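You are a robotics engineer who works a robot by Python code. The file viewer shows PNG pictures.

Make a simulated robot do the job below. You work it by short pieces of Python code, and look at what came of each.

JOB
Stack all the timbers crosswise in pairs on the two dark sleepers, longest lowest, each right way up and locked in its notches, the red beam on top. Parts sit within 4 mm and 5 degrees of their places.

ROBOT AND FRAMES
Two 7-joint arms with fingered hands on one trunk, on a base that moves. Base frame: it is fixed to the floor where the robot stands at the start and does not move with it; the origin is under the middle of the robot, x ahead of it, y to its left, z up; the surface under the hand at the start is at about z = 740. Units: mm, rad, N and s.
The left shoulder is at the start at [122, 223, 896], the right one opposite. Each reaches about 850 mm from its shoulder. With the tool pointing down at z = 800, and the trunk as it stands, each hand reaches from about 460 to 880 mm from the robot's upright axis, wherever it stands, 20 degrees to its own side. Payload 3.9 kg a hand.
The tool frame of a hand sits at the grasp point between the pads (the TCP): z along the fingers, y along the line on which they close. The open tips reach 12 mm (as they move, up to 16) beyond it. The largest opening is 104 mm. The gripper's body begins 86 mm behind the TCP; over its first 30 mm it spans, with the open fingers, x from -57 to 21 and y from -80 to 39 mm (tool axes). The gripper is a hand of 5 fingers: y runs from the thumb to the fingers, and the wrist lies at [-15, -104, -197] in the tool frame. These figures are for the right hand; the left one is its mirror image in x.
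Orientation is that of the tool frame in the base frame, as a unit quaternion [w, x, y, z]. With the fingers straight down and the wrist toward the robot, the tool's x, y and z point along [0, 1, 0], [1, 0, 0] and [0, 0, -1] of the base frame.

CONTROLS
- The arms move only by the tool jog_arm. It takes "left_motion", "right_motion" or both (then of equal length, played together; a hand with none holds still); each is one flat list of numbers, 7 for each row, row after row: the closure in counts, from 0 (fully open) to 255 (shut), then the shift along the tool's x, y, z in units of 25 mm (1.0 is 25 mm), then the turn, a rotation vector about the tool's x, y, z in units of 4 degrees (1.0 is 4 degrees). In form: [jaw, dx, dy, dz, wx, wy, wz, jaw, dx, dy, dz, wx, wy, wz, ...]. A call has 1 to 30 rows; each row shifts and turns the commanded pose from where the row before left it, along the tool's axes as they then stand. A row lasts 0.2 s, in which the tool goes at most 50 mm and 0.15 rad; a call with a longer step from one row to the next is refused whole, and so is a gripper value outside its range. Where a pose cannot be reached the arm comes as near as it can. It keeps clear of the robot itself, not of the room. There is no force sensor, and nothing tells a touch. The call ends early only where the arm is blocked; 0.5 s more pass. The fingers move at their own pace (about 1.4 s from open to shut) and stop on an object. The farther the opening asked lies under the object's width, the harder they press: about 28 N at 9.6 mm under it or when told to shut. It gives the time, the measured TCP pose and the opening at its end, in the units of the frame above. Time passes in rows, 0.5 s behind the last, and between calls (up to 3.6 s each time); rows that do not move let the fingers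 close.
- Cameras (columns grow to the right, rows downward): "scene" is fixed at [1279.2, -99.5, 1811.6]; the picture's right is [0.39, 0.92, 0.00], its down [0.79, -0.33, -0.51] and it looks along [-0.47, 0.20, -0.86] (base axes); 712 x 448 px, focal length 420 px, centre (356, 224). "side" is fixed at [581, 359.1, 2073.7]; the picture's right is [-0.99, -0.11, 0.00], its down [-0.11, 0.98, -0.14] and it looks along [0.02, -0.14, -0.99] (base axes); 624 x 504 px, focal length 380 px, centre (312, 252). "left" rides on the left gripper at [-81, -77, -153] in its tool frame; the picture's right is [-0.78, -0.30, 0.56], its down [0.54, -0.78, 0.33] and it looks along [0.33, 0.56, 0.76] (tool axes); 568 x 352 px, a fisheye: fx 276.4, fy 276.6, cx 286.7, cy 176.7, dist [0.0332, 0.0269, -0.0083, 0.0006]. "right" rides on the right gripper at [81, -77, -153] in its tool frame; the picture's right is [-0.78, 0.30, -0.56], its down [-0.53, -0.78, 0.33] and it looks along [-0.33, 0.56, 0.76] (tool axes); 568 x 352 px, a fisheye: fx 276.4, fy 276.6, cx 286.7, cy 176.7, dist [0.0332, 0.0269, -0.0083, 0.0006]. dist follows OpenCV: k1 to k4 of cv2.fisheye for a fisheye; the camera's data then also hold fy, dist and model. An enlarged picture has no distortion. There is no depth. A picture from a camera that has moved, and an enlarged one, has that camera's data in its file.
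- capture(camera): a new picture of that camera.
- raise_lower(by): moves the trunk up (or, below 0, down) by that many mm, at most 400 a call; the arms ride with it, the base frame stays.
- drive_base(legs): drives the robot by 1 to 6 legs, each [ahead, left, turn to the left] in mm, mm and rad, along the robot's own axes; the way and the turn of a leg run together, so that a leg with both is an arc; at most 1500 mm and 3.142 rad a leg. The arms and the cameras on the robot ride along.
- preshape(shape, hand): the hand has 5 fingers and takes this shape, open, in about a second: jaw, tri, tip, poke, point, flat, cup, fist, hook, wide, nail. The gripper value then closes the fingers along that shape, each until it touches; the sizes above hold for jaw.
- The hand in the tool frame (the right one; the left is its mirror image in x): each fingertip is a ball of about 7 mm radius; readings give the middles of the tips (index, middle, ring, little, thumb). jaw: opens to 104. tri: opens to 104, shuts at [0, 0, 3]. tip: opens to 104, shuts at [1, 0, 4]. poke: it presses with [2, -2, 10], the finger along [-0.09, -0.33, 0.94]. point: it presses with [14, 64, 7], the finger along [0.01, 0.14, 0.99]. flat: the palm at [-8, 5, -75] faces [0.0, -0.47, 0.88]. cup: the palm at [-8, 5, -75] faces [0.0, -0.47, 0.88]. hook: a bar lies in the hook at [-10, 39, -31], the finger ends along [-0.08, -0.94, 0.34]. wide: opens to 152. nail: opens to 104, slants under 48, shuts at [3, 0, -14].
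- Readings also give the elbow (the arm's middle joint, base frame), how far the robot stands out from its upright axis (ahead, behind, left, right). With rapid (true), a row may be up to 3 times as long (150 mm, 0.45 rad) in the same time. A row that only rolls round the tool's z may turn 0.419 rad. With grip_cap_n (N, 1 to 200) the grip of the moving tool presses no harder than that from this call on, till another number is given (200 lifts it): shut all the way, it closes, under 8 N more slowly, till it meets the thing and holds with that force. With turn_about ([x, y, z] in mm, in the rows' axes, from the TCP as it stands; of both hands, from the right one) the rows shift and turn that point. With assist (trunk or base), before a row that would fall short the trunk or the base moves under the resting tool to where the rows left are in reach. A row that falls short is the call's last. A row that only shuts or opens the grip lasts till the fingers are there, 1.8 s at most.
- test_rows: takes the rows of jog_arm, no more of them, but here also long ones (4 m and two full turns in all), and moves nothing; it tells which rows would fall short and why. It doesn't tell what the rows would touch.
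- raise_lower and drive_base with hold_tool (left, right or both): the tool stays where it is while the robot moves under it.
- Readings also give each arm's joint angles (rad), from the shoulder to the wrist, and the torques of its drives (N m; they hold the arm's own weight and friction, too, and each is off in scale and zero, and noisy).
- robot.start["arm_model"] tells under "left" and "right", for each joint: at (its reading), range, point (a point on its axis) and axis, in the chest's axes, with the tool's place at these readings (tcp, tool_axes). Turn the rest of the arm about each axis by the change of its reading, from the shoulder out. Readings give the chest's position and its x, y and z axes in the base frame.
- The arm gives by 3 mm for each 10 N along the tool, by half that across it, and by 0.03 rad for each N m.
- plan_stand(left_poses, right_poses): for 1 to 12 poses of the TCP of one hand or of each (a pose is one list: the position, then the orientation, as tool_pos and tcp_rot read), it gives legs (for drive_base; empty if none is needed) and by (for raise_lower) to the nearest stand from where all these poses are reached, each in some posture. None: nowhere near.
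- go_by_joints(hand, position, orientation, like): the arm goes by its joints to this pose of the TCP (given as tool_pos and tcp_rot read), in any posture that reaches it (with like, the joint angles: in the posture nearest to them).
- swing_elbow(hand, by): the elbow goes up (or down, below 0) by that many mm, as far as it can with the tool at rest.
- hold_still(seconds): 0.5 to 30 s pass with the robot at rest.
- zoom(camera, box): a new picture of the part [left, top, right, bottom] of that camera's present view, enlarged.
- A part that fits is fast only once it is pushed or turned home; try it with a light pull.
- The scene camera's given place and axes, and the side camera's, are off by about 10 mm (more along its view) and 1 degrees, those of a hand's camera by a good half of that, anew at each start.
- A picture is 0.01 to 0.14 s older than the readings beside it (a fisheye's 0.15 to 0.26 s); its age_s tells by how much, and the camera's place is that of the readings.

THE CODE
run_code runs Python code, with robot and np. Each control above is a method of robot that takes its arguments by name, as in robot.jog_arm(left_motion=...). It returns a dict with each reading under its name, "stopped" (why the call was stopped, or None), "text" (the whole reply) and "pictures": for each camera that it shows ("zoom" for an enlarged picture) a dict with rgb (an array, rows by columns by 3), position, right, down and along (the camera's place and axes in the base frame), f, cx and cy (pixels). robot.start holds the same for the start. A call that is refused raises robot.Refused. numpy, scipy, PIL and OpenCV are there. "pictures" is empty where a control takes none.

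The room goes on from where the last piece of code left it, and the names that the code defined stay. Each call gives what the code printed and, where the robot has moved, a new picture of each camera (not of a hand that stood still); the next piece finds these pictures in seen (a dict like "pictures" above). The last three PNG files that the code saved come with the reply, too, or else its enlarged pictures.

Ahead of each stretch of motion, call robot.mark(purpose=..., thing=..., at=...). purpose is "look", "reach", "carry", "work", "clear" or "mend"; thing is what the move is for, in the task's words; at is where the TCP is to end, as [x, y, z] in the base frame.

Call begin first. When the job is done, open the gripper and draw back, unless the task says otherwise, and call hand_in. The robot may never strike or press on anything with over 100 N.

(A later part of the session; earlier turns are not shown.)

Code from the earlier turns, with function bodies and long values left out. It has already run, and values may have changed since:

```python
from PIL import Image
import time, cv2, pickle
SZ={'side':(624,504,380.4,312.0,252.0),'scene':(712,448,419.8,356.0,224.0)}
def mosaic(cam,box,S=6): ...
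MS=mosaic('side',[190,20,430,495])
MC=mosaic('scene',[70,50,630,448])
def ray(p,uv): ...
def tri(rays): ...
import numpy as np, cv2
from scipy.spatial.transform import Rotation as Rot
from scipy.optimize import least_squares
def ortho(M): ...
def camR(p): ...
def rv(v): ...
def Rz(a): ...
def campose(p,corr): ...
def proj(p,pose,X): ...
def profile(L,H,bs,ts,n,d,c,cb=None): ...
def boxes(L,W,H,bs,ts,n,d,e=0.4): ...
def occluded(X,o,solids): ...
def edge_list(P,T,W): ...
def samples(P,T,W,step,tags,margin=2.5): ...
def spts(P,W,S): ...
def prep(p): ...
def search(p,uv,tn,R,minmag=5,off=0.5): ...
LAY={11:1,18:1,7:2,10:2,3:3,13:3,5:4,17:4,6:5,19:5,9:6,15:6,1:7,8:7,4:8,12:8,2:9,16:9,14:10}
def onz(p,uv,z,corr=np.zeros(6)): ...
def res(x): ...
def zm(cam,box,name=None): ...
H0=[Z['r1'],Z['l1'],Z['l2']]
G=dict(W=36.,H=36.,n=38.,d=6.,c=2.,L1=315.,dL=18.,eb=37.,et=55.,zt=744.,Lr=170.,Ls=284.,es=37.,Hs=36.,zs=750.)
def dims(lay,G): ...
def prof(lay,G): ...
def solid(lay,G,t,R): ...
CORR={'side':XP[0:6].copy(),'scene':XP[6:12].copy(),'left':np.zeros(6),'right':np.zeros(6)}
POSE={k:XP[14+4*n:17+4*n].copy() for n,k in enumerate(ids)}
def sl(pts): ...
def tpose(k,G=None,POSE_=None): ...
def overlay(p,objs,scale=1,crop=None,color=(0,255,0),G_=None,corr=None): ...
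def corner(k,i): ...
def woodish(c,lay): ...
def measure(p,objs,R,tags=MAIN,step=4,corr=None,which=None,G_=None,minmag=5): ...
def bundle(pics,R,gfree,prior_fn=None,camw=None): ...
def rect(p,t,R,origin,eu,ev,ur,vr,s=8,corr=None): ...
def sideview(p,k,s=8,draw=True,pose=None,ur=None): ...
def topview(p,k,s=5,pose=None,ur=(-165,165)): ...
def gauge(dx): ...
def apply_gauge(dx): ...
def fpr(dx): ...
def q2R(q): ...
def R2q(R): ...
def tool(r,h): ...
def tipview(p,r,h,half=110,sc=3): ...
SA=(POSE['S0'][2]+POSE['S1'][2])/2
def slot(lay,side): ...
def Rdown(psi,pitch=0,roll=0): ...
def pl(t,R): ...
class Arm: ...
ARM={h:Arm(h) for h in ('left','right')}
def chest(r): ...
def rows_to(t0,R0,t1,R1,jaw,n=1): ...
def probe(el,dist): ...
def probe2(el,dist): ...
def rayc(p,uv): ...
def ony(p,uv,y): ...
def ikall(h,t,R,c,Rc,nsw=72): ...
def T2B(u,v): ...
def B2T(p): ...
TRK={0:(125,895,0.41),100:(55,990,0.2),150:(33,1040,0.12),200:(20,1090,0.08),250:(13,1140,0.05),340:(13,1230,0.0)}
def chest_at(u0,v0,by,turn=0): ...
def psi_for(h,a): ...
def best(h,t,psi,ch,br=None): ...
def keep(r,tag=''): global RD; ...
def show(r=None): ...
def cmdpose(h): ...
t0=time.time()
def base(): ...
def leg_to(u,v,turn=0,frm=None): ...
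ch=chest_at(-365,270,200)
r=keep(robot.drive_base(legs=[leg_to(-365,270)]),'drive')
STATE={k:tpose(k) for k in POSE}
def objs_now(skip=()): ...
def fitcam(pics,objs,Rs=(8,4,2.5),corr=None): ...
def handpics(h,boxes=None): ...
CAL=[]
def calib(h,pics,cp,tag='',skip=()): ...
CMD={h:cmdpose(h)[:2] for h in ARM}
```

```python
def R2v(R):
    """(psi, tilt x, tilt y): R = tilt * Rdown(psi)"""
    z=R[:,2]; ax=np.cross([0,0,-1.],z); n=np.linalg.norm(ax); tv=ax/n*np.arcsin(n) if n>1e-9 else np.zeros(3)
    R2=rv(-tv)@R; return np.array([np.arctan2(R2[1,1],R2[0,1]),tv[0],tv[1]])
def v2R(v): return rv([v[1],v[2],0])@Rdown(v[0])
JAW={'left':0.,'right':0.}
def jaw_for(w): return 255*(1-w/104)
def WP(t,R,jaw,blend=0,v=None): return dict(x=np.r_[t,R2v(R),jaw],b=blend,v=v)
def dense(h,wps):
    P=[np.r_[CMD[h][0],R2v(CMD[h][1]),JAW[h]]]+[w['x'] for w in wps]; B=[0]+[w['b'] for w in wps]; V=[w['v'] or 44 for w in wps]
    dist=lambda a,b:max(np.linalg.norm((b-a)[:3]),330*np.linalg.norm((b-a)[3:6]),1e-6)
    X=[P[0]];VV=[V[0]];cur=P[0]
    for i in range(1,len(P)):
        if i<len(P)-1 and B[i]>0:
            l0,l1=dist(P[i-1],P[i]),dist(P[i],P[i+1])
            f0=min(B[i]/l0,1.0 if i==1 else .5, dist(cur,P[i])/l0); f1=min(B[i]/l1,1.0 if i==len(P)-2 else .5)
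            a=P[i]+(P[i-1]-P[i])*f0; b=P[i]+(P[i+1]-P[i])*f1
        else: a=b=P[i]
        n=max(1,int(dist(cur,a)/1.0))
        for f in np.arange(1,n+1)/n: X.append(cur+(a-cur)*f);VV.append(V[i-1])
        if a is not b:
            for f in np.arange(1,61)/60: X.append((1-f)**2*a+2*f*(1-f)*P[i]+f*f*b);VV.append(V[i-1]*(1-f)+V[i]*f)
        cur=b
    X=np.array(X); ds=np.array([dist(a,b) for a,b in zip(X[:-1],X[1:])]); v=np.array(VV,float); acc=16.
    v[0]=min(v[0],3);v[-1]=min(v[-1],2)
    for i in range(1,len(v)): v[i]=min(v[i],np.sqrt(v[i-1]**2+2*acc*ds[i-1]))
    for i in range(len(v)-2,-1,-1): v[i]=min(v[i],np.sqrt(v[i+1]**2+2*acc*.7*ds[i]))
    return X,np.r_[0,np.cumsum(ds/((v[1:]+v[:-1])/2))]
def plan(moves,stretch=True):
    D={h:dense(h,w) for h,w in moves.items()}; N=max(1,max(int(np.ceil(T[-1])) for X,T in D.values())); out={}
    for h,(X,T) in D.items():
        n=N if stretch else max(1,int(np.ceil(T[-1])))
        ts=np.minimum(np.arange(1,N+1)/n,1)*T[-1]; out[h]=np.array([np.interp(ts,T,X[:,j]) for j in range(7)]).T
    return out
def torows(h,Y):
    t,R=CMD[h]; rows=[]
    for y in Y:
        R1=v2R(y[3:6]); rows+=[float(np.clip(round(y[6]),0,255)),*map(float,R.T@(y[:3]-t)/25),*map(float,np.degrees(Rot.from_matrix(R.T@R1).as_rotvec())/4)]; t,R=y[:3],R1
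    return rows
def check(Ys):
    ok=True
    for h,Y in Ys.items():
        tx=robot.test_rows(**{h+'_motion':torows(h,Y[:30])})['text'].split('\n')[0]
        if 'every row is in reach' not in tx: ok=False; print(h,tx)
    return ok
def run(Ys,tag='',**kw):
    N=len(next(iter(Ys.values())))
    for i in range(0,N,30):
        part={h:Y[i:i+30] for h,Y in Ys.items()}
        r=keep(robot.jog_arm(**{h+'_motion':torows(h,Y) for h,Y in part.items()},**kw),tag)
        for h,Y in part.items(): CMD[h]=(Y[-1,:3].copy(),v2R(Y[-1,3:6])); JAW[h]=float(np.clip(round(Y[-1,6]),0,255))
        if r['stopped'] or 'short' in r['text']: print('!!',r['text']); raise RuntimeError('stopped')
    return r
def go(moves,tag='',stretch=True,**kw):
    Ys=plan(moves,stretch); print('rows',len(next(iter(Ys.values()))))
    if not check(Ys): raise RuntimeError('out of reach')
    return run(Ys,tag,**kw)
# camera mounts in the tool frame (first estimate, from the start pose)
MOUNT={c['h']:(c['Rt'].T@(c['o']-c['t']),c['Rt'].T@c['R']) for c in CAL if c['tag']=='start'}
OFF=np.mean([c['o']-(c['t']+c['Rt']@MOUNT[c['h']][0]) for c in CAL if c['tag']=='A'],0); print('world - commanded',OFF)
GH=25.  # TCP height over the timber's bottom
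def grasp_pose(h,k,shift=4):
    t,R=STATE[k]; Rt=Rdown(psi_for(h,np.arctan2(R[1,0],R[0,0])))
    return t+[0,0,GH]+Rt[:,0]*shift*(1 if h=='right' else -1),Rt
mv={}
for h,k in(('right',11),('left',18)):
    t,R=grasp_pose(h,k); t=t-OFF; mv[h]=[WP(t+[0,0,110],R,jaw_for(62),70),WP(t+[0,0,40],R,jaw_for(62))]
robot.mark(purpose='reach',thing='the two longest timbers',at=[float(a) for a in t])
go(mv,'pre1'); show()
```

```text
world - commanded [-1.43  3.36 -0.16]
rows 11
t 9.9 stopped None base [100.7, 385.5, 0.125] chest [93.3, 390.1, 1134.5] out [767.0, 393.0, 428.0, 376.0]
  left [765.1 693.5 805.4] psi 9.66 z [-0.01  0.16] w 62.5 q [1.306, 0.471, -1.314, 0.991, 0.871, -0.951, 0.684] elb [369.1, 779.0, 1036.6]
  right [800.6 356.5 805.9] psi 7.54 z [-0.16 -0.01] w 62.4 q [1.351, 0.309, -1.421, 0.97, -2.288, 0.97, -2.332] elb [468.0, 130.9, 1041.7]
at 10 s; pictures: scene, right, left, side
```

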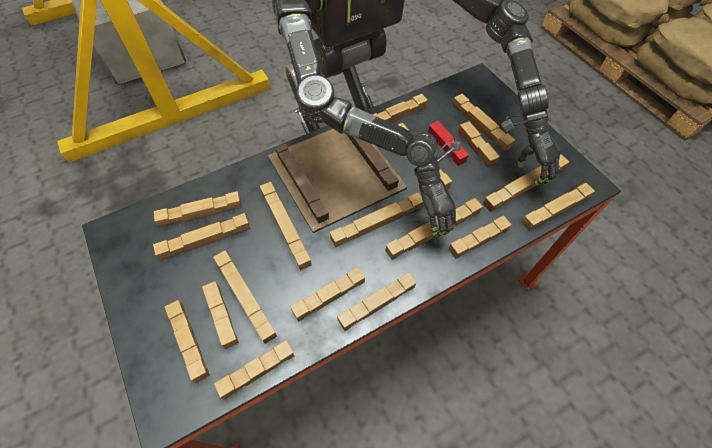

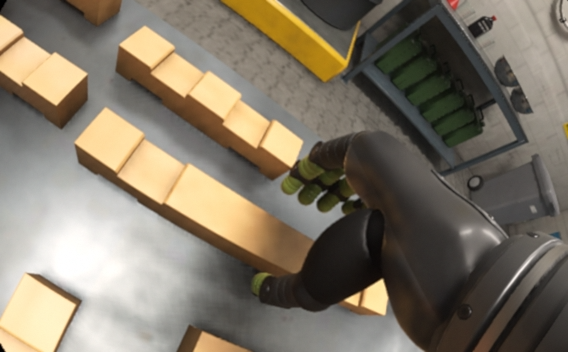

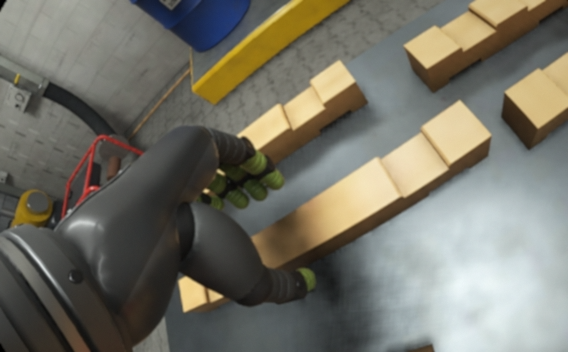

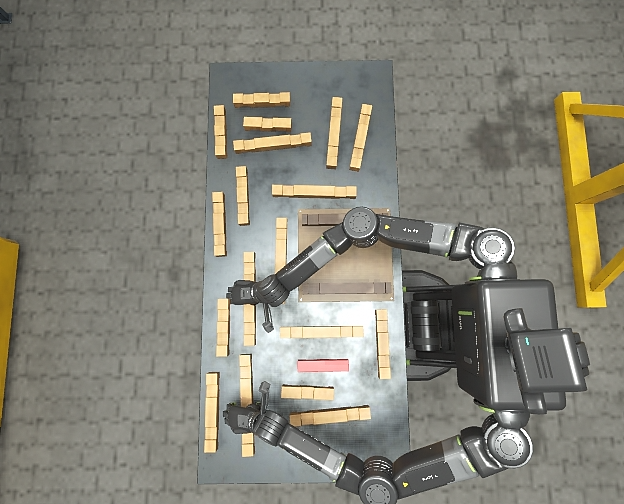

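```python
for h in ARM: print(h,CMD[h][0],RD[h+'_fingertips'])
HP={}
for h in ARM:
    t,R,e=cmdpose(h); print(h,'cmd diff',t-CMD[h][0],np.degrees(Rot.from_matrix(R@CMD[h][1].T).as_rotvec()))
    HP[h]=handpics(h); calib(h,HP[h],CMD[h],'pre1')
def zoomat(cam,X,S=6):
    W,H,f,cx,cy=SZ[cam]; P0={'side':MS,'scene':MC}[cam]; uv=proj(dict(f=f,cx=cx,cy=cy),campose(P0,CORR[cam]),X)[0]
    bw,bh=int(W/S),int(H/S); x0=int(np.clip(uv[0]-bw/2,0,W-bw)); y0=int(np.clip(uv[1]-bh/2,0,H-bh))
    return zm(cam,[x0,y0,x0+bw,y0+bh])
def tips_on(p,h,tR,sc=1,corr=None,rad=7):
    t,R=tR; X=np.array(RD[h+'_fingertips'])@R.T+t; pose=campose(p,CORR[p['cam']] if corr is None else corr); uv=proj(p,pose,X)
    im=cv2.resize(p['rgb'],None,fx=sc,fy=sc,interpolation=cv2.INTER_CUBIC).copy()
    for x,u in zip(X,uv):
        r_=rad*p['f']/((x-pose[0])@pose[1][:,2]); cv2.circle(im,tuple(((u*sc-.5)*16).astype(int)),int(r_*sc*16),(255,0,0),1,cv2.LINE_AA,4)
    return im
def grid(ims,nc):
    h=max(i.shape[0] for i in ims); w=max(i.shape[1] for i in ims); nr=-(-len(ims)//nc); o=np.zeros((h*nr,w*nc,3),np.uint8)
    for n,i in enumerate(ims): o[n//nc*h:n//nc*h+i.shape[0],n%nc*w:n%nc*w+i.shape[1]]=i
    return o
ims=[]
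for h in ARM:
    tR=(CMD[h][0]+OFF,CMD[h][1])
    for cam in('scene','side'): ims.append(tips_on(zoomat(cam,tR[0]),h,tR))
    p=zm(h,[200,140,380,320]); p['R0']=camR(p)
    o,Rm=tR[0]+tR[1]@MOUNT[h][0],tR[1]@MOUNT[h][1]; c=np.r_[p['R0'].T@(o-p['position']),Rot.from_matrix(p['R0'].T@Rm).as_rotvec()]
    ims.append(tips_on(p,h,tR,corr=c))
Image.fromarray(grid(ims,3)).save('a.png')
```

```text
left [765.22 691.88 805.16] [[-6.3, 37.6, 4.0], [10.7, 38.1, 4.0], [27.5, 38.5, -0.7], [43.2, 40.1, -13.0], [0.5, -38.8, 3.3]]
right [801.85 355.57 805.16] [[5.8, 37.4, 2.8], [-10.7, 38.0, 4.1], [-26.2, 38.7, 0.4], [-43.1, 41.4, -11.6], [0.5, -38.1, 3.3]]
left cmd diff [ 0.25  0.14 -0.21] [-0.    0.02 -0.01]
left n 418 e 0.30 corr [ 1.8   3.28 -4.96] [-0.17  0.36  0.39] | in cmd tool [ -80.87  -82.88 -155.03] [ -38.41  -37.85 -143.49] | given in cmd [ -79.55  -77.05 -153.34]
right cmd diff [-0.1  -0.01 -0.1 ] [-0.   -0.01  0.02]
right n 367 e 0.20 corr [ 1.26 -0.59 -6.07] [0.15 0.2  0.01] | in cmd tool [  83.46  -79.16 -158.26] [-38.8   38.51 143.76] | given in cmd [  82.08  -76.64 -152.74]
at 10 s; pictures: scene, side
```

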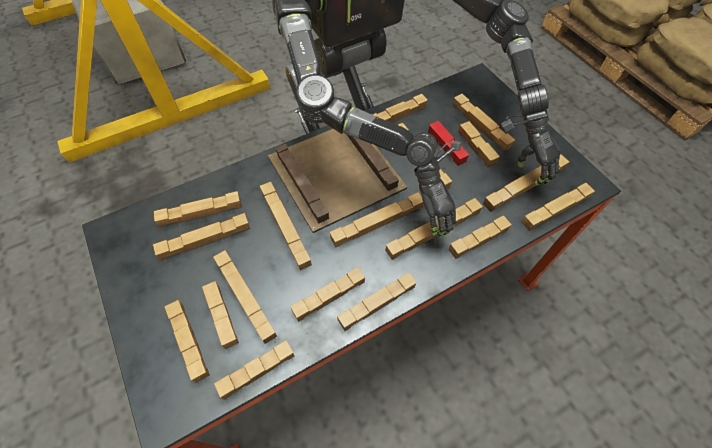

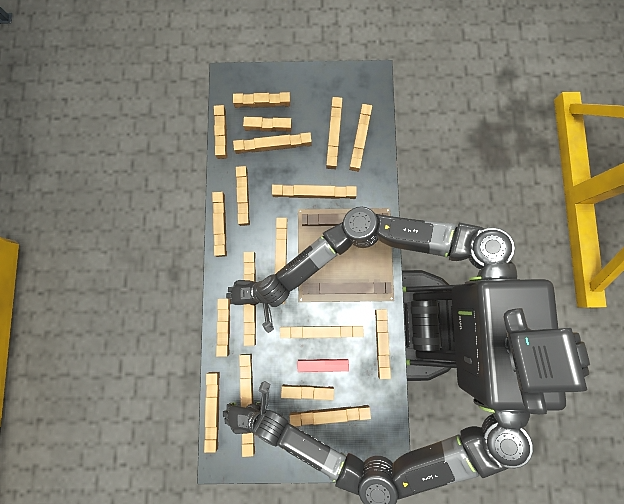

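View /workdir/runs/start0/a.png

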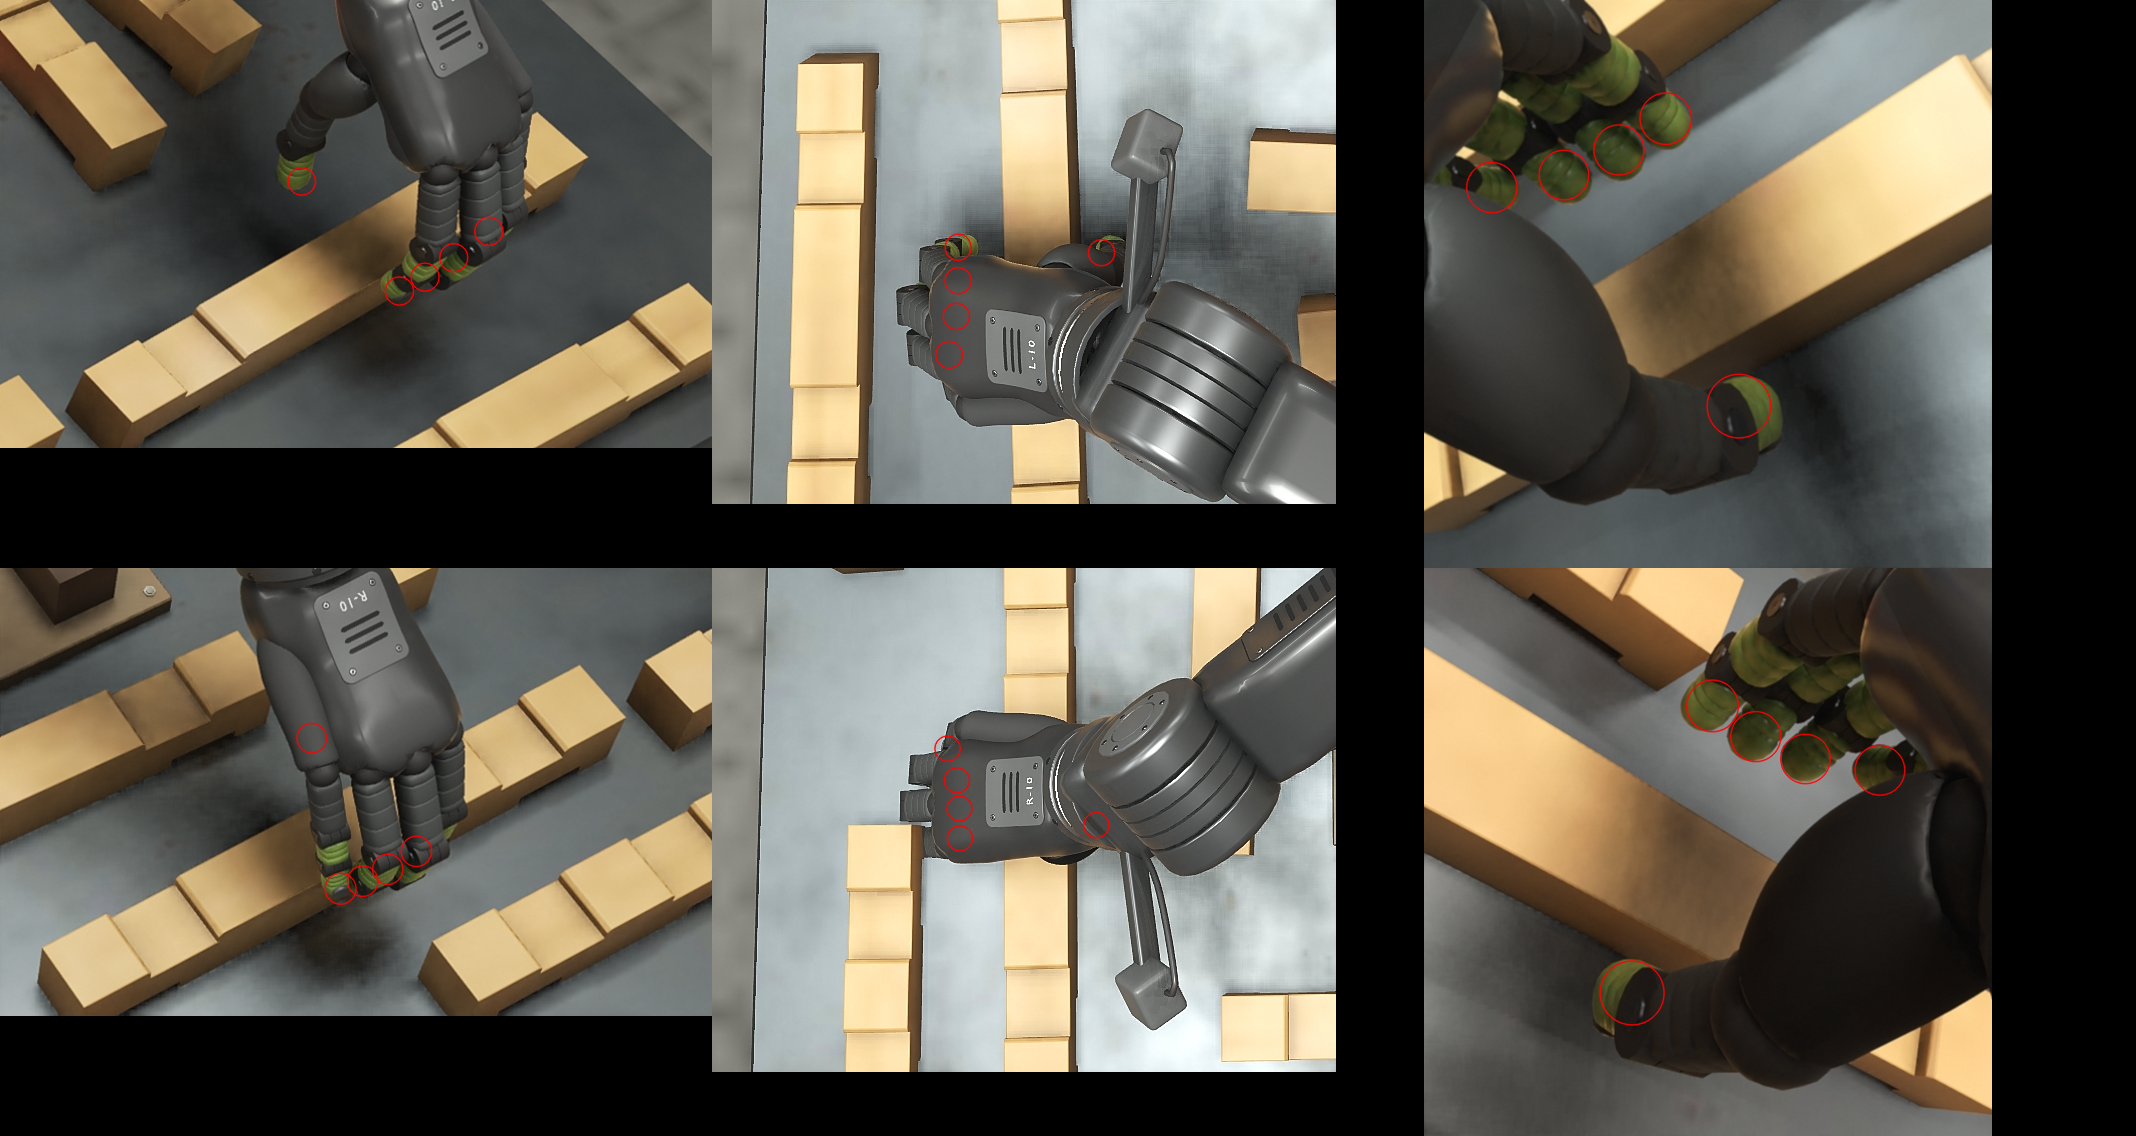

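```python
def tool_from_cam(h,o,R):
    Rt=R@MOUNT[h][1].T; return o-Rt@MOUNT[h][0],Rt
def corrected(h,true,goal):
    """command that takes the tool from its true pose to the goal pose"""
    dR=goal[1]@true[1].T; return CMD[h][0]+goal[0]-true[0],dR@CMD[h][1]
GH=22.
mv={}
for h,k in(('right',11),('left',18)):
    c=[c for c in CAL if c['h']==h][-1]; tr=tool_from_cam(h,c['o'],c['R']); print(h,'true-cmd',tr[0]-CMD[h][0],np.degrees(Rot.from_matrix(tr[1]@CMD[h][1].T).as_rotvec()))
    g=grasp_pose(h,k); t=CMD[h][0]+g[0]-tr[0]; R=g[1]
    mv[h]=[WP(t+[0,0,22],R,jaw_for(62),15),WP(t,R,jaw_for(62))]
Ys=plan(mv)
def with_jaw(Ys,w,n=1):
    out={}
    for h,Y in Ys.items():
        y=Y[-1].copy(); y[6]=jaw_for(w); out[h]=np.vstack([Y]+[y]*n)
    return out
Ys=with_jaw(Ys,24); print(len(Ys['left']),check(Ys))
run(Ys,'grip1'); show()
for h in ARM: print(h,RD[h+'_fingertips'])
```

```text
right true-cmd [-4.35 -0.72  1.51] [ 0.01  0.15 -0.28]
left true-cmd [-4.08  2.59  1.53] [ 0.14 -0.05  0.11]
5 True
t 12.6 stopped None base [100.7, 385.5, 0.125] chest [93.5, 388.4, 1135.8] out [760.0, 392.0, 410.0, 354.0]
  left [767.2 691.  761.2] psi 9.57 z [0.07 0.09] w 27.5 q [1.255, 0.417, -1.346, 0.873, 0.866, -0.841, 0.668] elb [372.7, 764.6, 1020.3]
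  right [805.8 360.1 760.9] psi 7.70 z [-0.33  0.14] w 28.1 q [1.293, 0.244, -1.44, 0.836, -2.304, 0.867, -2.351] elb [465.9, 151.0, 1021.0]
left [[-6.0, 20.1, 3.4], [10.4, 21.0, 3.6], [28.3, 21.1, 0.8], [42.6, 20.5, -11.9], [-1.3, -24.0, 3.5]]
right [[5.2, 20.7, 4.0], [-11.1, 21.5, 3.7], [-28.3, 21.2, 0.6], [-43.1, 20.2, -11.6], [0.6, -23.4, 3.0]]
at 13 s; pictures: scene, right, left, side
```

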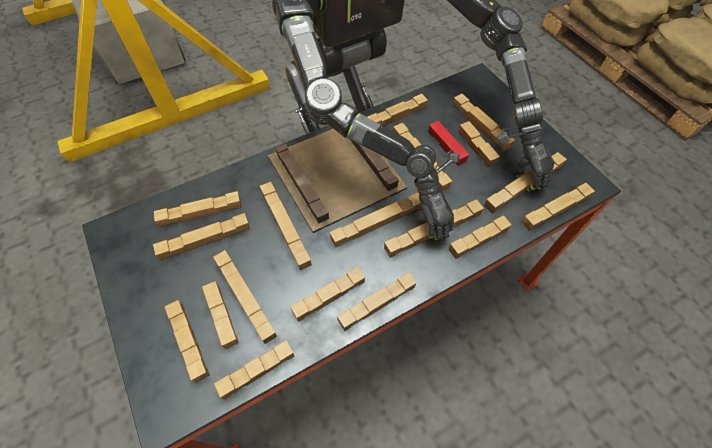

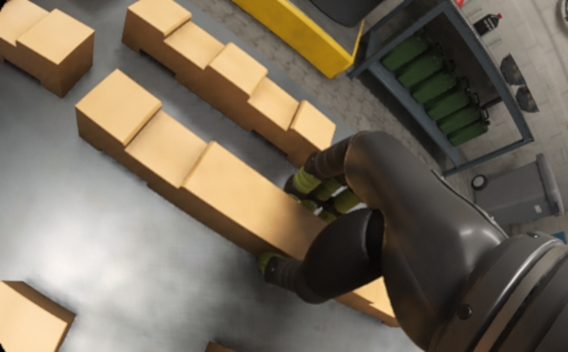

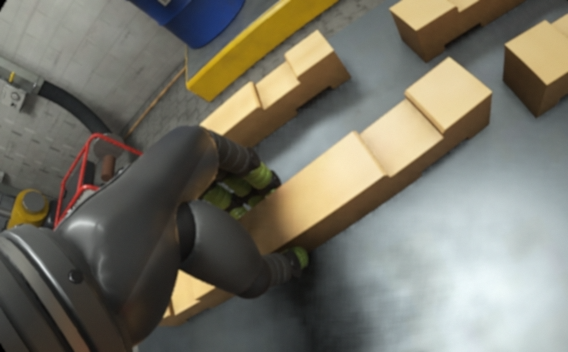

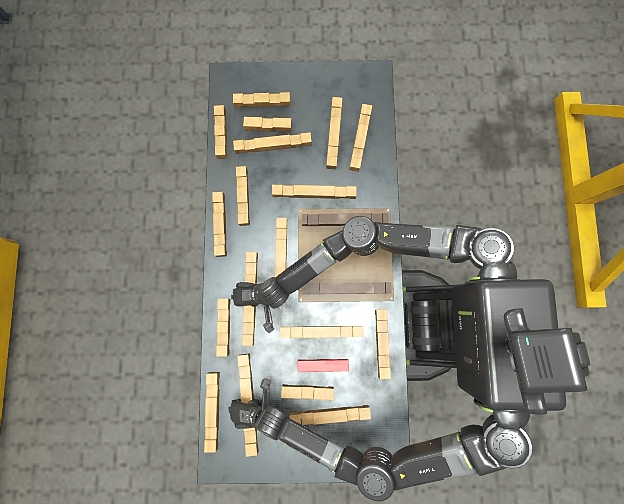

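```python
def fixpics(X,S=6,cams=('scene','side')):
    return [zoomat(c,x,S) for c in cams for x in np.atleast_2d(X)]
def ends(t,R,lay):
    L=dims(lay,G)[0]; o=max(0,L/2-70); return np.array([t+R@[s*o,0,25] for s in((-1,1) if o>30 else (0,))])
def fitobj(pics,lay,t,R,others=(),Rs=(14,7,4,2.5),corrs=None,free=None,verbose=False):
    x=np.zeros(6); t0,R0=np.array(t,float),R.copy(); P=prof(lay,G)[0]; ctr=np.array([0,0,18.])
    free=np.arange(6) if free is None else np.array(free)
    def pose(x): R=rv(x[3:])@R0; return t0+R0@ctr+x[:3]-R@ctr,R
    for Rad in Rs:
        objs=[(lay,*pose(x))]+list(others); D=[]
        for i,p in enumerate(pics):
            c=CORR[p['cam']] if corrs is None or corrs[i] is None else corrs[i]
            for m in measure(p,objs,Rad,step=3,which=[0],corr=c): D.append((p,campose(p,c),spts(P,G['W'],m['S'])[0],m['q'],m['nn']))
        def f(y):
            xx=x.copy(); xx[free]=y; t,R=pose(xx)
            return np.concatenate([((proj(p,cp,X@R.T+t)-q)*nn).sum(1) for p,cp,X,q,nn in D]+[xx[:3]/200,xx[3:]])
        s=least_squares(f,x[free],x_scale=np.array([1,1,1,.01,.01,.01])[free],loss='cauchy',f_scale=max(.4,Rad/6)); x[free]=s.x
    e=np.abs(s.fun); J=s.jac; sd=np.sqrt(np.diag(np.linalg.inv(J.T@J)))*0.4
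    info=dict(n=len(e),med=np.median(e),inl=(e<1).mean(),sd=sd)
    if verbose: print('  fit n %d med %.2f inl %.2f'%(len(e),np.median(e),(e<1).mean()),'sd',sd[:3])
    return (*pose(x),info)
def desc(t,R): return f'{t} yaw {np.degrees(np.arctan2(R[1,0],R[0,0])):.2f} pitch {np.degrees(R[2,0]):.2f} roll {np.degrees(R[2,1]):.2f}'
ims=[]
for h,k,dy in(('right',11,-3),('left',18,3)):
    t,R=STATE[k]; pics=fixpics(ends(t,R,1)); print(desc(t,R))
    t,R,info=fitobj(pics,1,t,Rz(np.radians(dy))@R,objs_now([k]),verbose=True); print(k,desc(t,R)); STATE[k]=(t,R)
    ims+=[overlay(p,[(1,t,R)]) for p in (pics[0],pics[2])]+[zm(h,[220,150,350,280])['rgb']]
Image.fromarray(grid(ims,3)).save('a.png')
```

```text
[800.96 354.96 740.  ] yaw 97.86 pitch 0.00 roll 0.00
  fit n 667 med 0.17 inl 0.91 sd [0.02 0.03 0.04]
11 [799.64 354.96 740.06] yaw 95.08 pitch 0.05 roll 0.04
[763.12 699.18 740.  ] yaw 99.59 pitch 0.00 roll 0.00
  fit n 701 med 0.17 inl 0.95 sd [0.02 0.03 0.05]
18 [760.4  698.25 740.11] yaw 102.94 pitch 0.06 roll 0.21
at 13 s; pictures: none, as the robot has not moved
```

View /workdir/runs/start0/a.png

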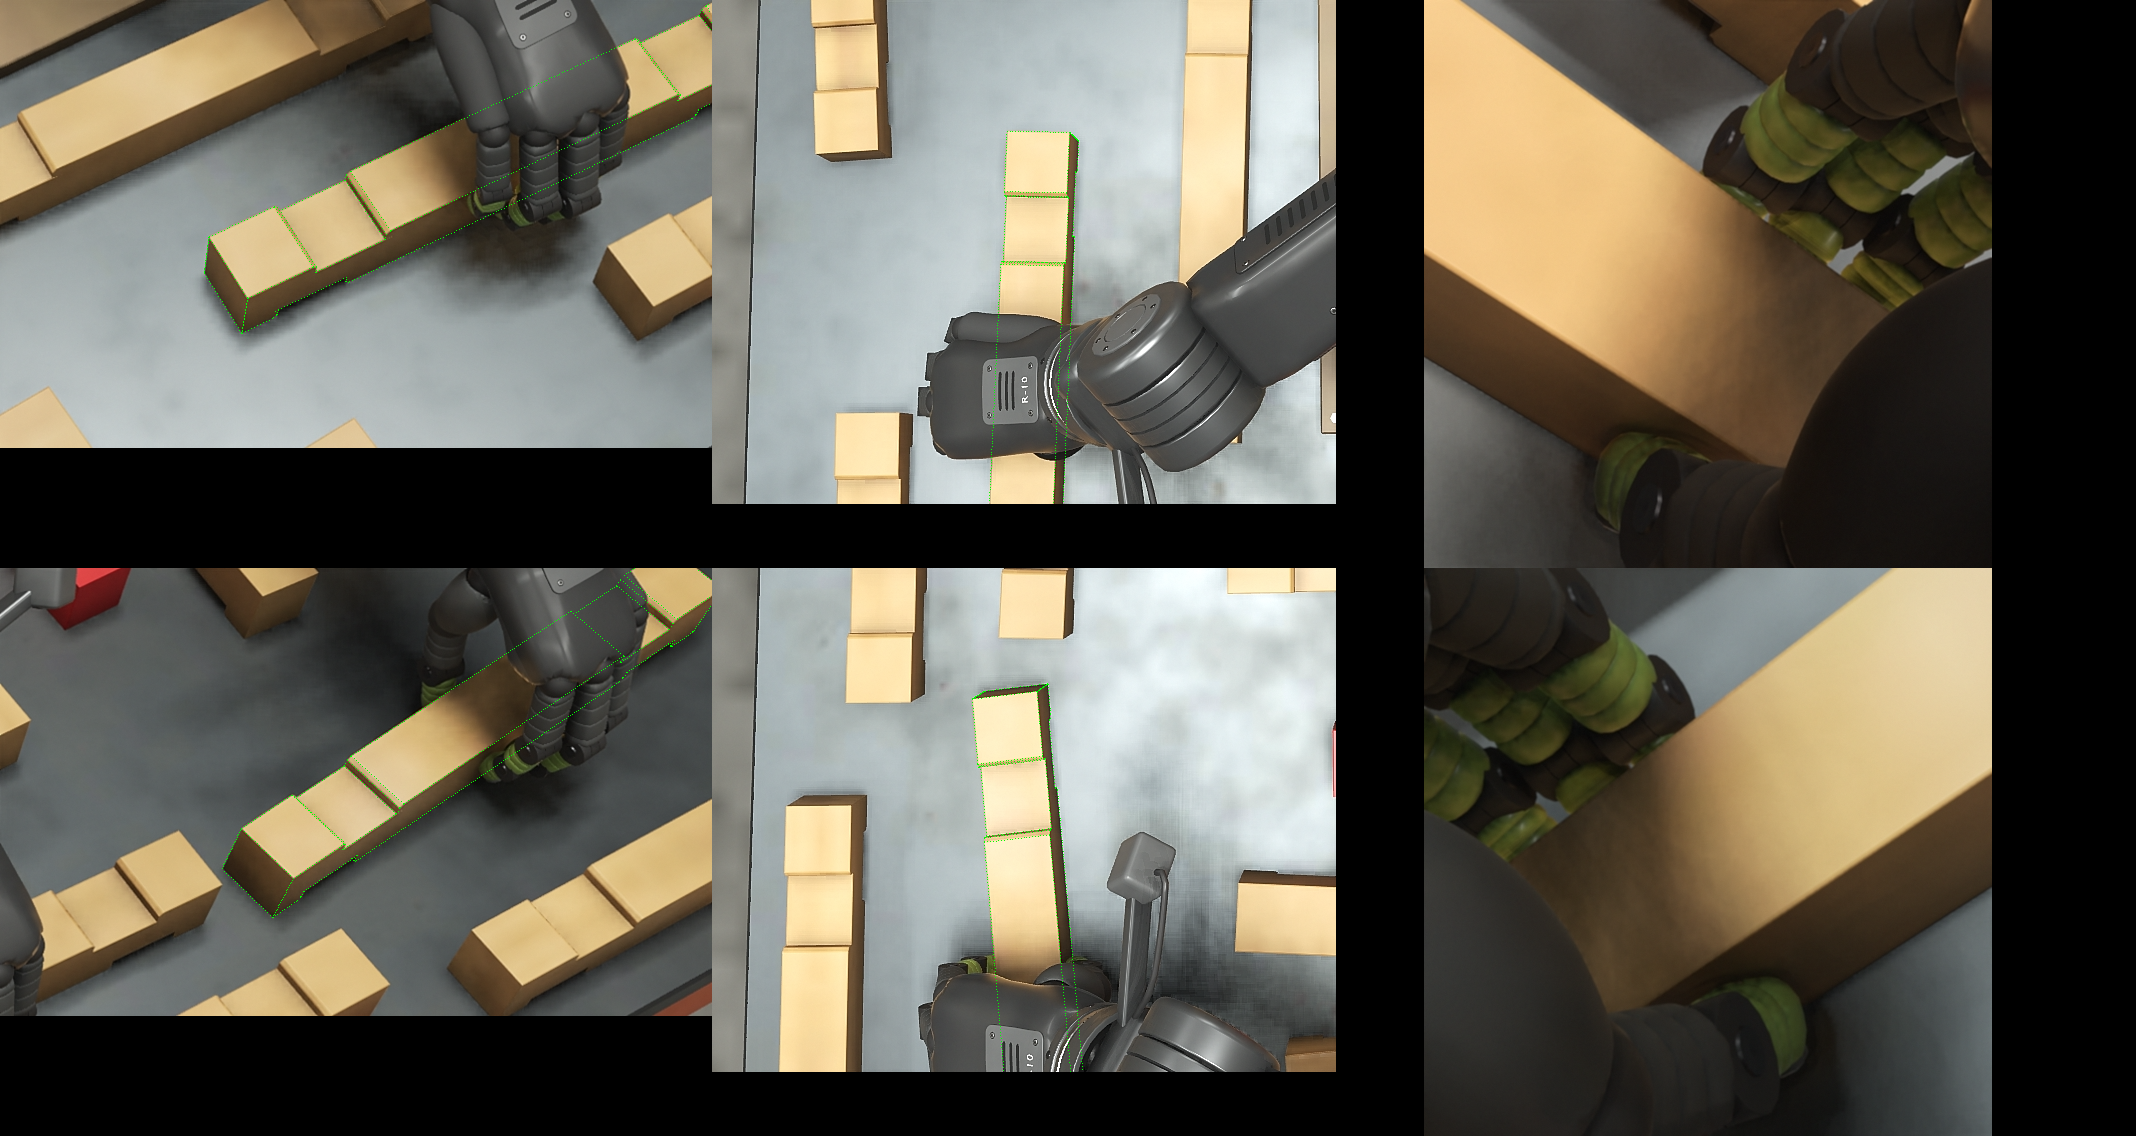

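```python
HELD={}
def hold(h,k):
    t,R=STATE[k]; tc,Rc=CMD[h]; HELD[h]=(k,Rc.T@(t-OFF-tc),Rc.T@R)
def held_pose(h):
    k,tr,Rr=HELD[h]; tc,Rc=CMD[h]; return tc+Rc@tr+OFF,Rc@Rr
def tool_for(h,t,a):
    """commanded tool pose that puts the held timber level at t with its axis heading a (either way round)"""
    k,tr,Rr=HELD[h]; best_=None
    for aa in (a,a+np.pi):
        Rc=Rz(aa)@Rr.T; p=(R2v(Rc)[0]-SA+np.pi)%(2*np.pi)-np.pi; c=abs(p-(-0.7 if h=='left' else 0.7))
        if best_ is None or c<best_[0]: best_=(c,Rc)
    Rc=best_[1]; return np.array(t,float)-OFF-Rc@tr,Rc
def P3(u,v,z): return np.r_[T2B(u,v),z]
hold('right',11); hold('left',18)
def ride(b0,b1):
    """update the commanded poses after a drive, from dry runs"""
    for h in ARM: t,R,e=cmdpose(h); CMD[h]=(t,R)
def drive(u,v,turn=0,via=()):
    legs=[];b=base()
    for q in list(via)+[(u,v,turn)]:
        legs.append(leg_to(*q,frm=b)); b=np.r_[T2B(q[0],q[1]),SA+q[2]]
    for l in legs:
        if abs(l[2])<0.012: l[2]=0.
    r=keep(robot.drive_base(legs=legs),'drive')
    if r['stopped']: print('!!',r['text'])
    ride(0,0); print('base',B2T(base()),np.degrees(base()[2]-SA))
b=B2T(base()); dv=np.array([-440,0])-b
j=jaw_for(24); mv={}
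for h,(u,v) in (('right',(111,0)),('left',(-10,345))):
    t,R=tool_for(h,P3(u-dv[0],v-dv[1],850),SA+np.pi/2); t0,R0=CMD[h]
    mv[h]=[WP(t0+[0,0,85],R0,j,40,v=25),WP(t,R,j,v=35)]
robot.mark(purpose='carry',thing='the two longest timbers',at=[float(a) for a in slot(1,1)[0]+[0,0,22]])
go(mv,'lift1'); show()
for h in ARM:
    t,R=held_pose(h); k=HELD[h][0]; print(desc(t,R)); t,R,info=fitobj(fixpics(ends(t,R,1)),1,t,R,objs_now([11,18]),verbose=True); print(k,desc(t,R)); STATE[k]=(t,R); hold(h,k)
```

```text
rows 14
t 16.1 stopped None base [100.7, 385.5, 0.125] chest [91.3, 392.5, 1134.7] out [615.0, 393.0, 615.0, 365.0]
  left [491.5 776.2 871.9] psi 3.73 z [ 0.25 -0.23] w 29.2 q [1.164, 1.412, -1.278, 2.159, 0.93, -0.983, 0.857] elb [128.6, 942.3, 1107.5]
  right [650.2 457.5 868.3] psi 9.66 z [ 0.09 -0.07] w 28.8 q [1.395, 0.307, -1.447, 1.588, -2.419, 1.401, -1.89] elb [474.4, 131.7, 1056.8]
[485.36 780.42 850.  ] yaw 97.01 pitch 0.00 roll 0.00
  fit n 603 med 0.15 inl 0.93 sd [0.03 0.04 0.04]
18 [482.98 780.48 850.26] yaw 96.57 pitch -0.25 roll -0.15
[647.58 452.78 850.  ] yaw 97.01 pitch 0.00 roll -0.00
  fit n 575 med 0.18 inl 0.89 sd [0.03 0.04 0.05]
11 [645.15 451.28 848.55] yaw 98.26 pitch 0.09 roll 0.27
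at 16 s; pictures: scene, right, left, side, 397_zoom.png, 398_zoom.png, 399_zoom.png
```

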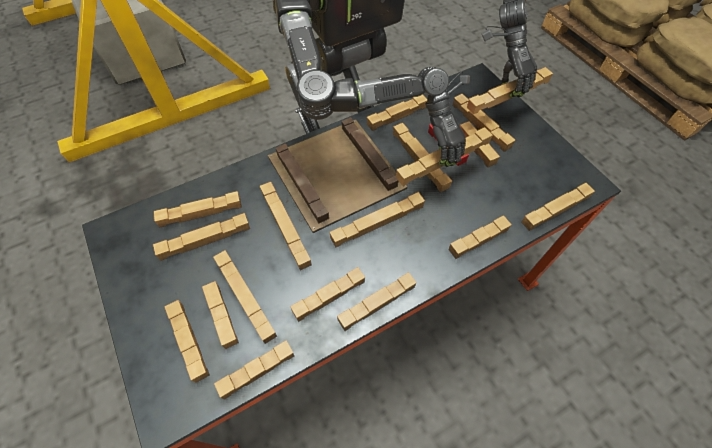

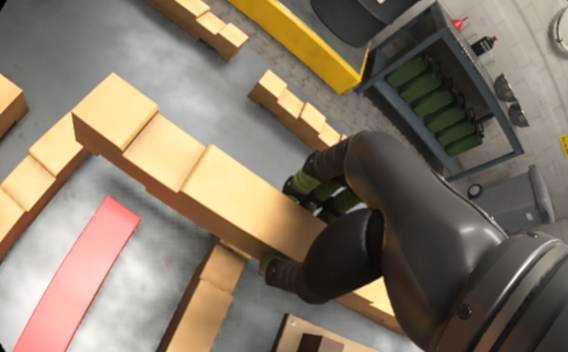

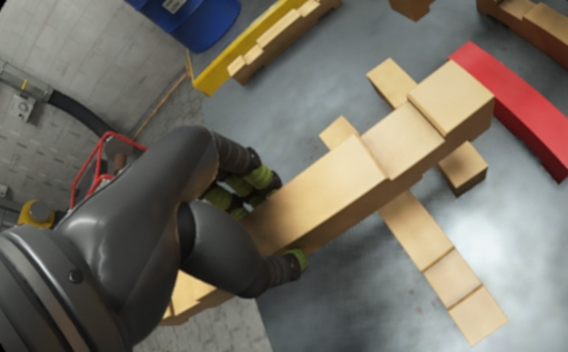

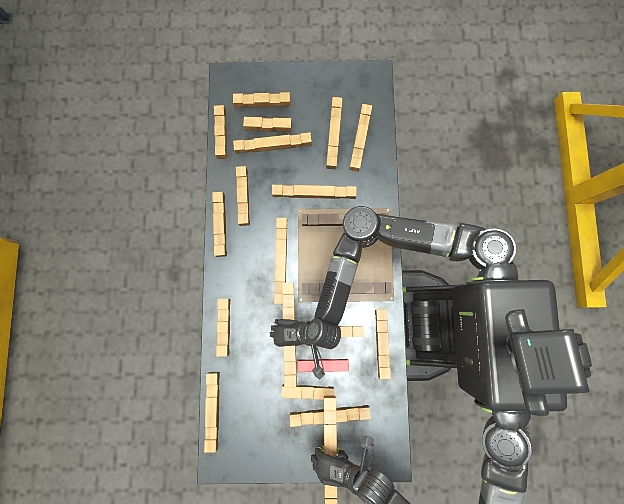

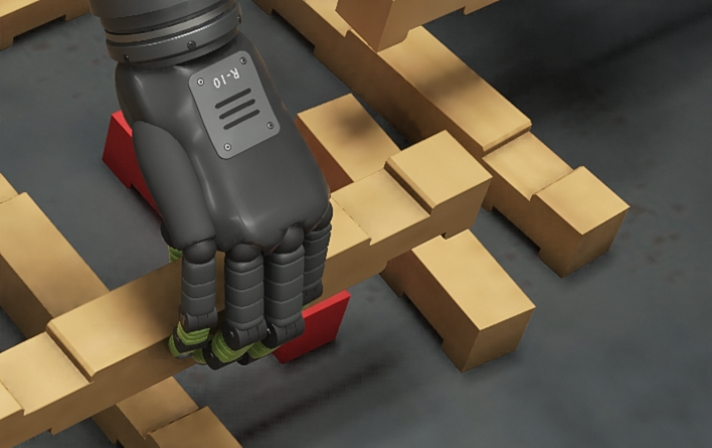

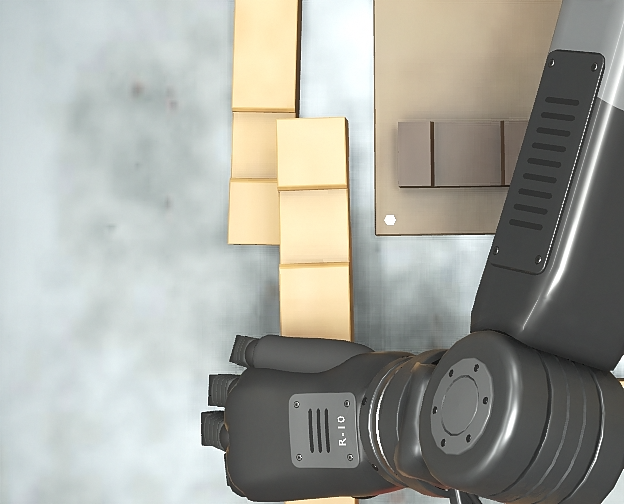

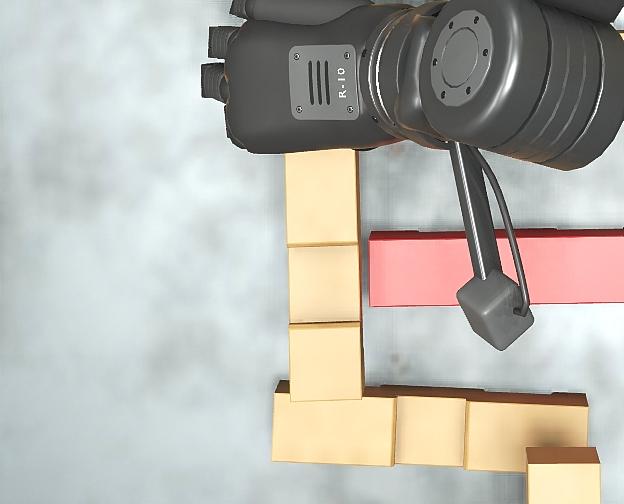

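```python
def meas(h,verbose=True,save=None,Rs=(16,8,4,2.5)):
    k=HELD[h][0]; t,R=held_pose(h); pics=fixpics(ends(t,R,LAY[k])); oth=objs_now([v[0] for v in HELD.values()])
    t1,R1,info=fitobj(pics,LAY[k],t,R,oth,Rs=Rs,verbose=verbose); STATE[k]=(t1,R1); hold(h,k)
    print(h,k,desc(t1,R1),'| vs expected',t1-t,'| table',B2T(t1))
    if save: Image.fromarray(grid([overlay(p,[(LAY[k],t1,R1)]+oth) for p in pics],2)).save(save)
    return pics,info
drive(-440,0); show()
meas('right',save='a.png'); meas('left');
```

```text
base [-442.    10.5] -0.42471648898213793
t 18.2 stopped None base [49.7, 123.2, 0.115] chest [43.8, 120.7, 1136.1] out [616.0, 393.0, 617.0, 363.0]
  left [444.9 504.8 869.4] psi 3.57 z [ 0.33 -0.31] w 29.2 q [1.162, 1.412, -1.278, 2.155, 0.93, -0.983, 0.857] elb [82.7, 668.1, 1106.8]
  right [602.8 185.1 868.1] psi 9.65 z [-0.06 -0.25] w 28.8 q [1.395, 0.305, -1.447, 1.587, -2.417, 1.401, -1.89] elb [424.5, -142.2, 1054.1]
  fit n 508 med 0.14 inl 0.94 sd [0.03 0.03 0.05]
right 11 [598.68 178.97 847.96] yaw 98.25 pitch -0.04 roll 0.57 | vs expected [3.   1.7  0.17] | table [109.68  -1.19]
  fit n 704 med 0.21 inl 0.90 sd [0.03 0.05 0.04]
left 18 [437.46 508.61 848.63] yaw 96.15 pitch -0.22 roll -0.07 | vs expected [ 3.4   0.55 -2.  ] | table [-10.08 345.67]
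at 18 s; pictures: scene, right, left, side, a.png
```

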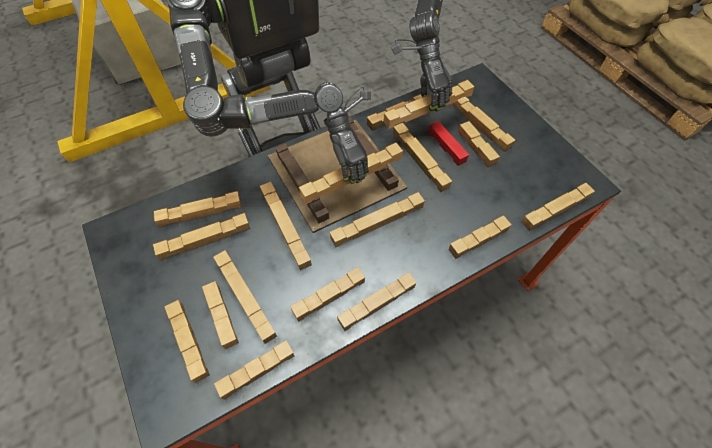

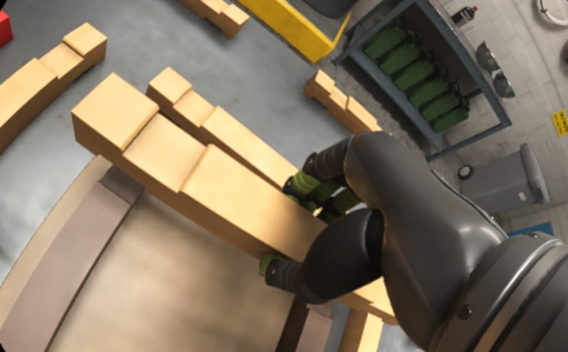

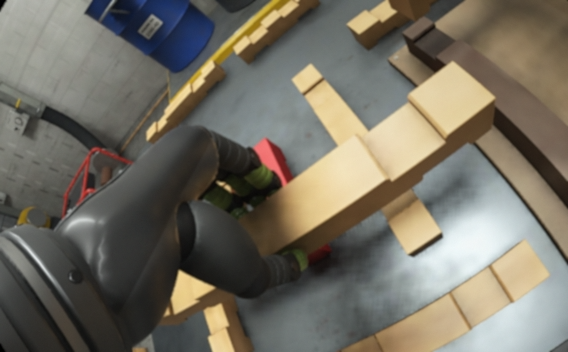

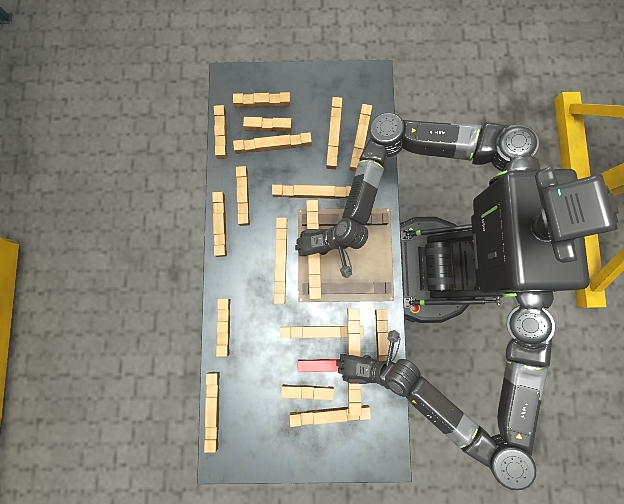

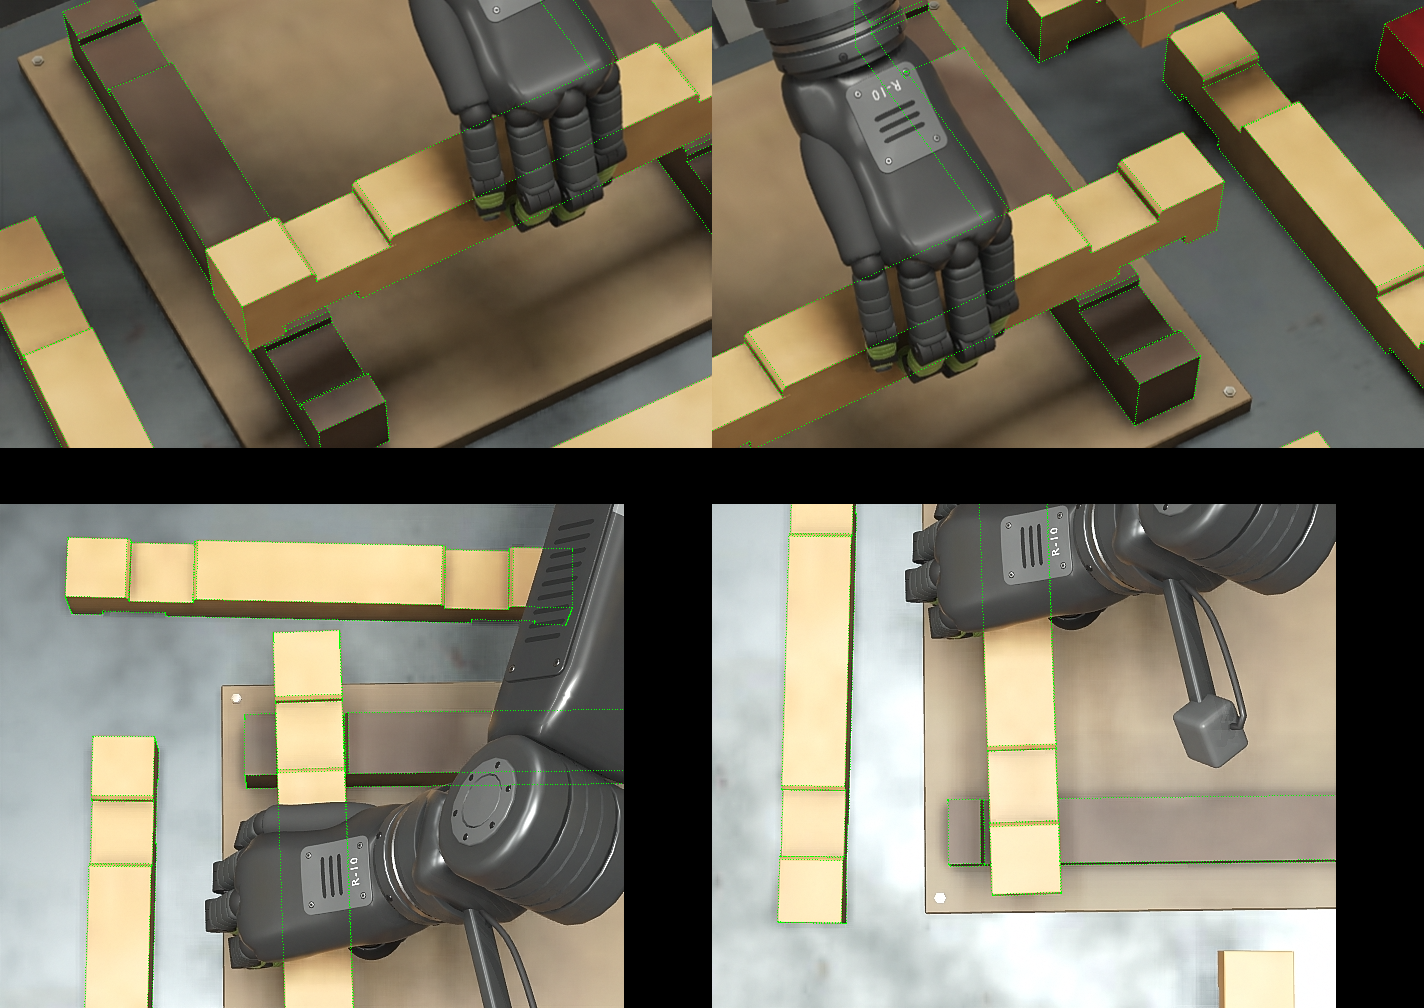

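```python
def err(k,lay,side):
    t,R=STATE[k]; ts,a=slot(lay,side); d=Rz(a).T@(t-ts); dy=(np.arctan2(R[1,0],R[0,0])-a+np.pi/2)%np.pi-np.pi/2; sg=np.sign(R[:,0]@Rz(a)[:,0])
    print(f'  slot {lay},{side}: along {d[0]:.2f} across {d[1]:.2f} up {d[2]:.2f} yaw {np.degrees(dy):.2f} pitch {np.degrees(R[2,0])*sg:.2f} roll {np.degrees(R[2,1])*sg:.2f}')
    return d,dy
JG=jaw_for(24)
ts,a=slot(1,1); t,R=tool_for('right',ts+[0,0,21],a)
go({'right':[WP(t+[0,0,20],R,JG,15),WP(t,R,JG)]},'hover'); meas('right'); err(11,1,1);
```

```text
rows 4
  fit n 556 med 0.14 inl 0.96 sd [0.04 0.04 0.06]
right 11 [599.97 178.83 797.06] yaw 96.47 pitch 0.69 roll -0.14 | vs expected [ 0.12 -1.48  2.06] | table [110.94  -1.49]
  slot 1,1: along -1.49 across 0.06 up 23.06 yaw -0.55 pitch 0.69 roll -0.14
at 19 s; pictures: scene, right, side, 426_zoom.png, 427_zoom.png, 428_zoom.png
```

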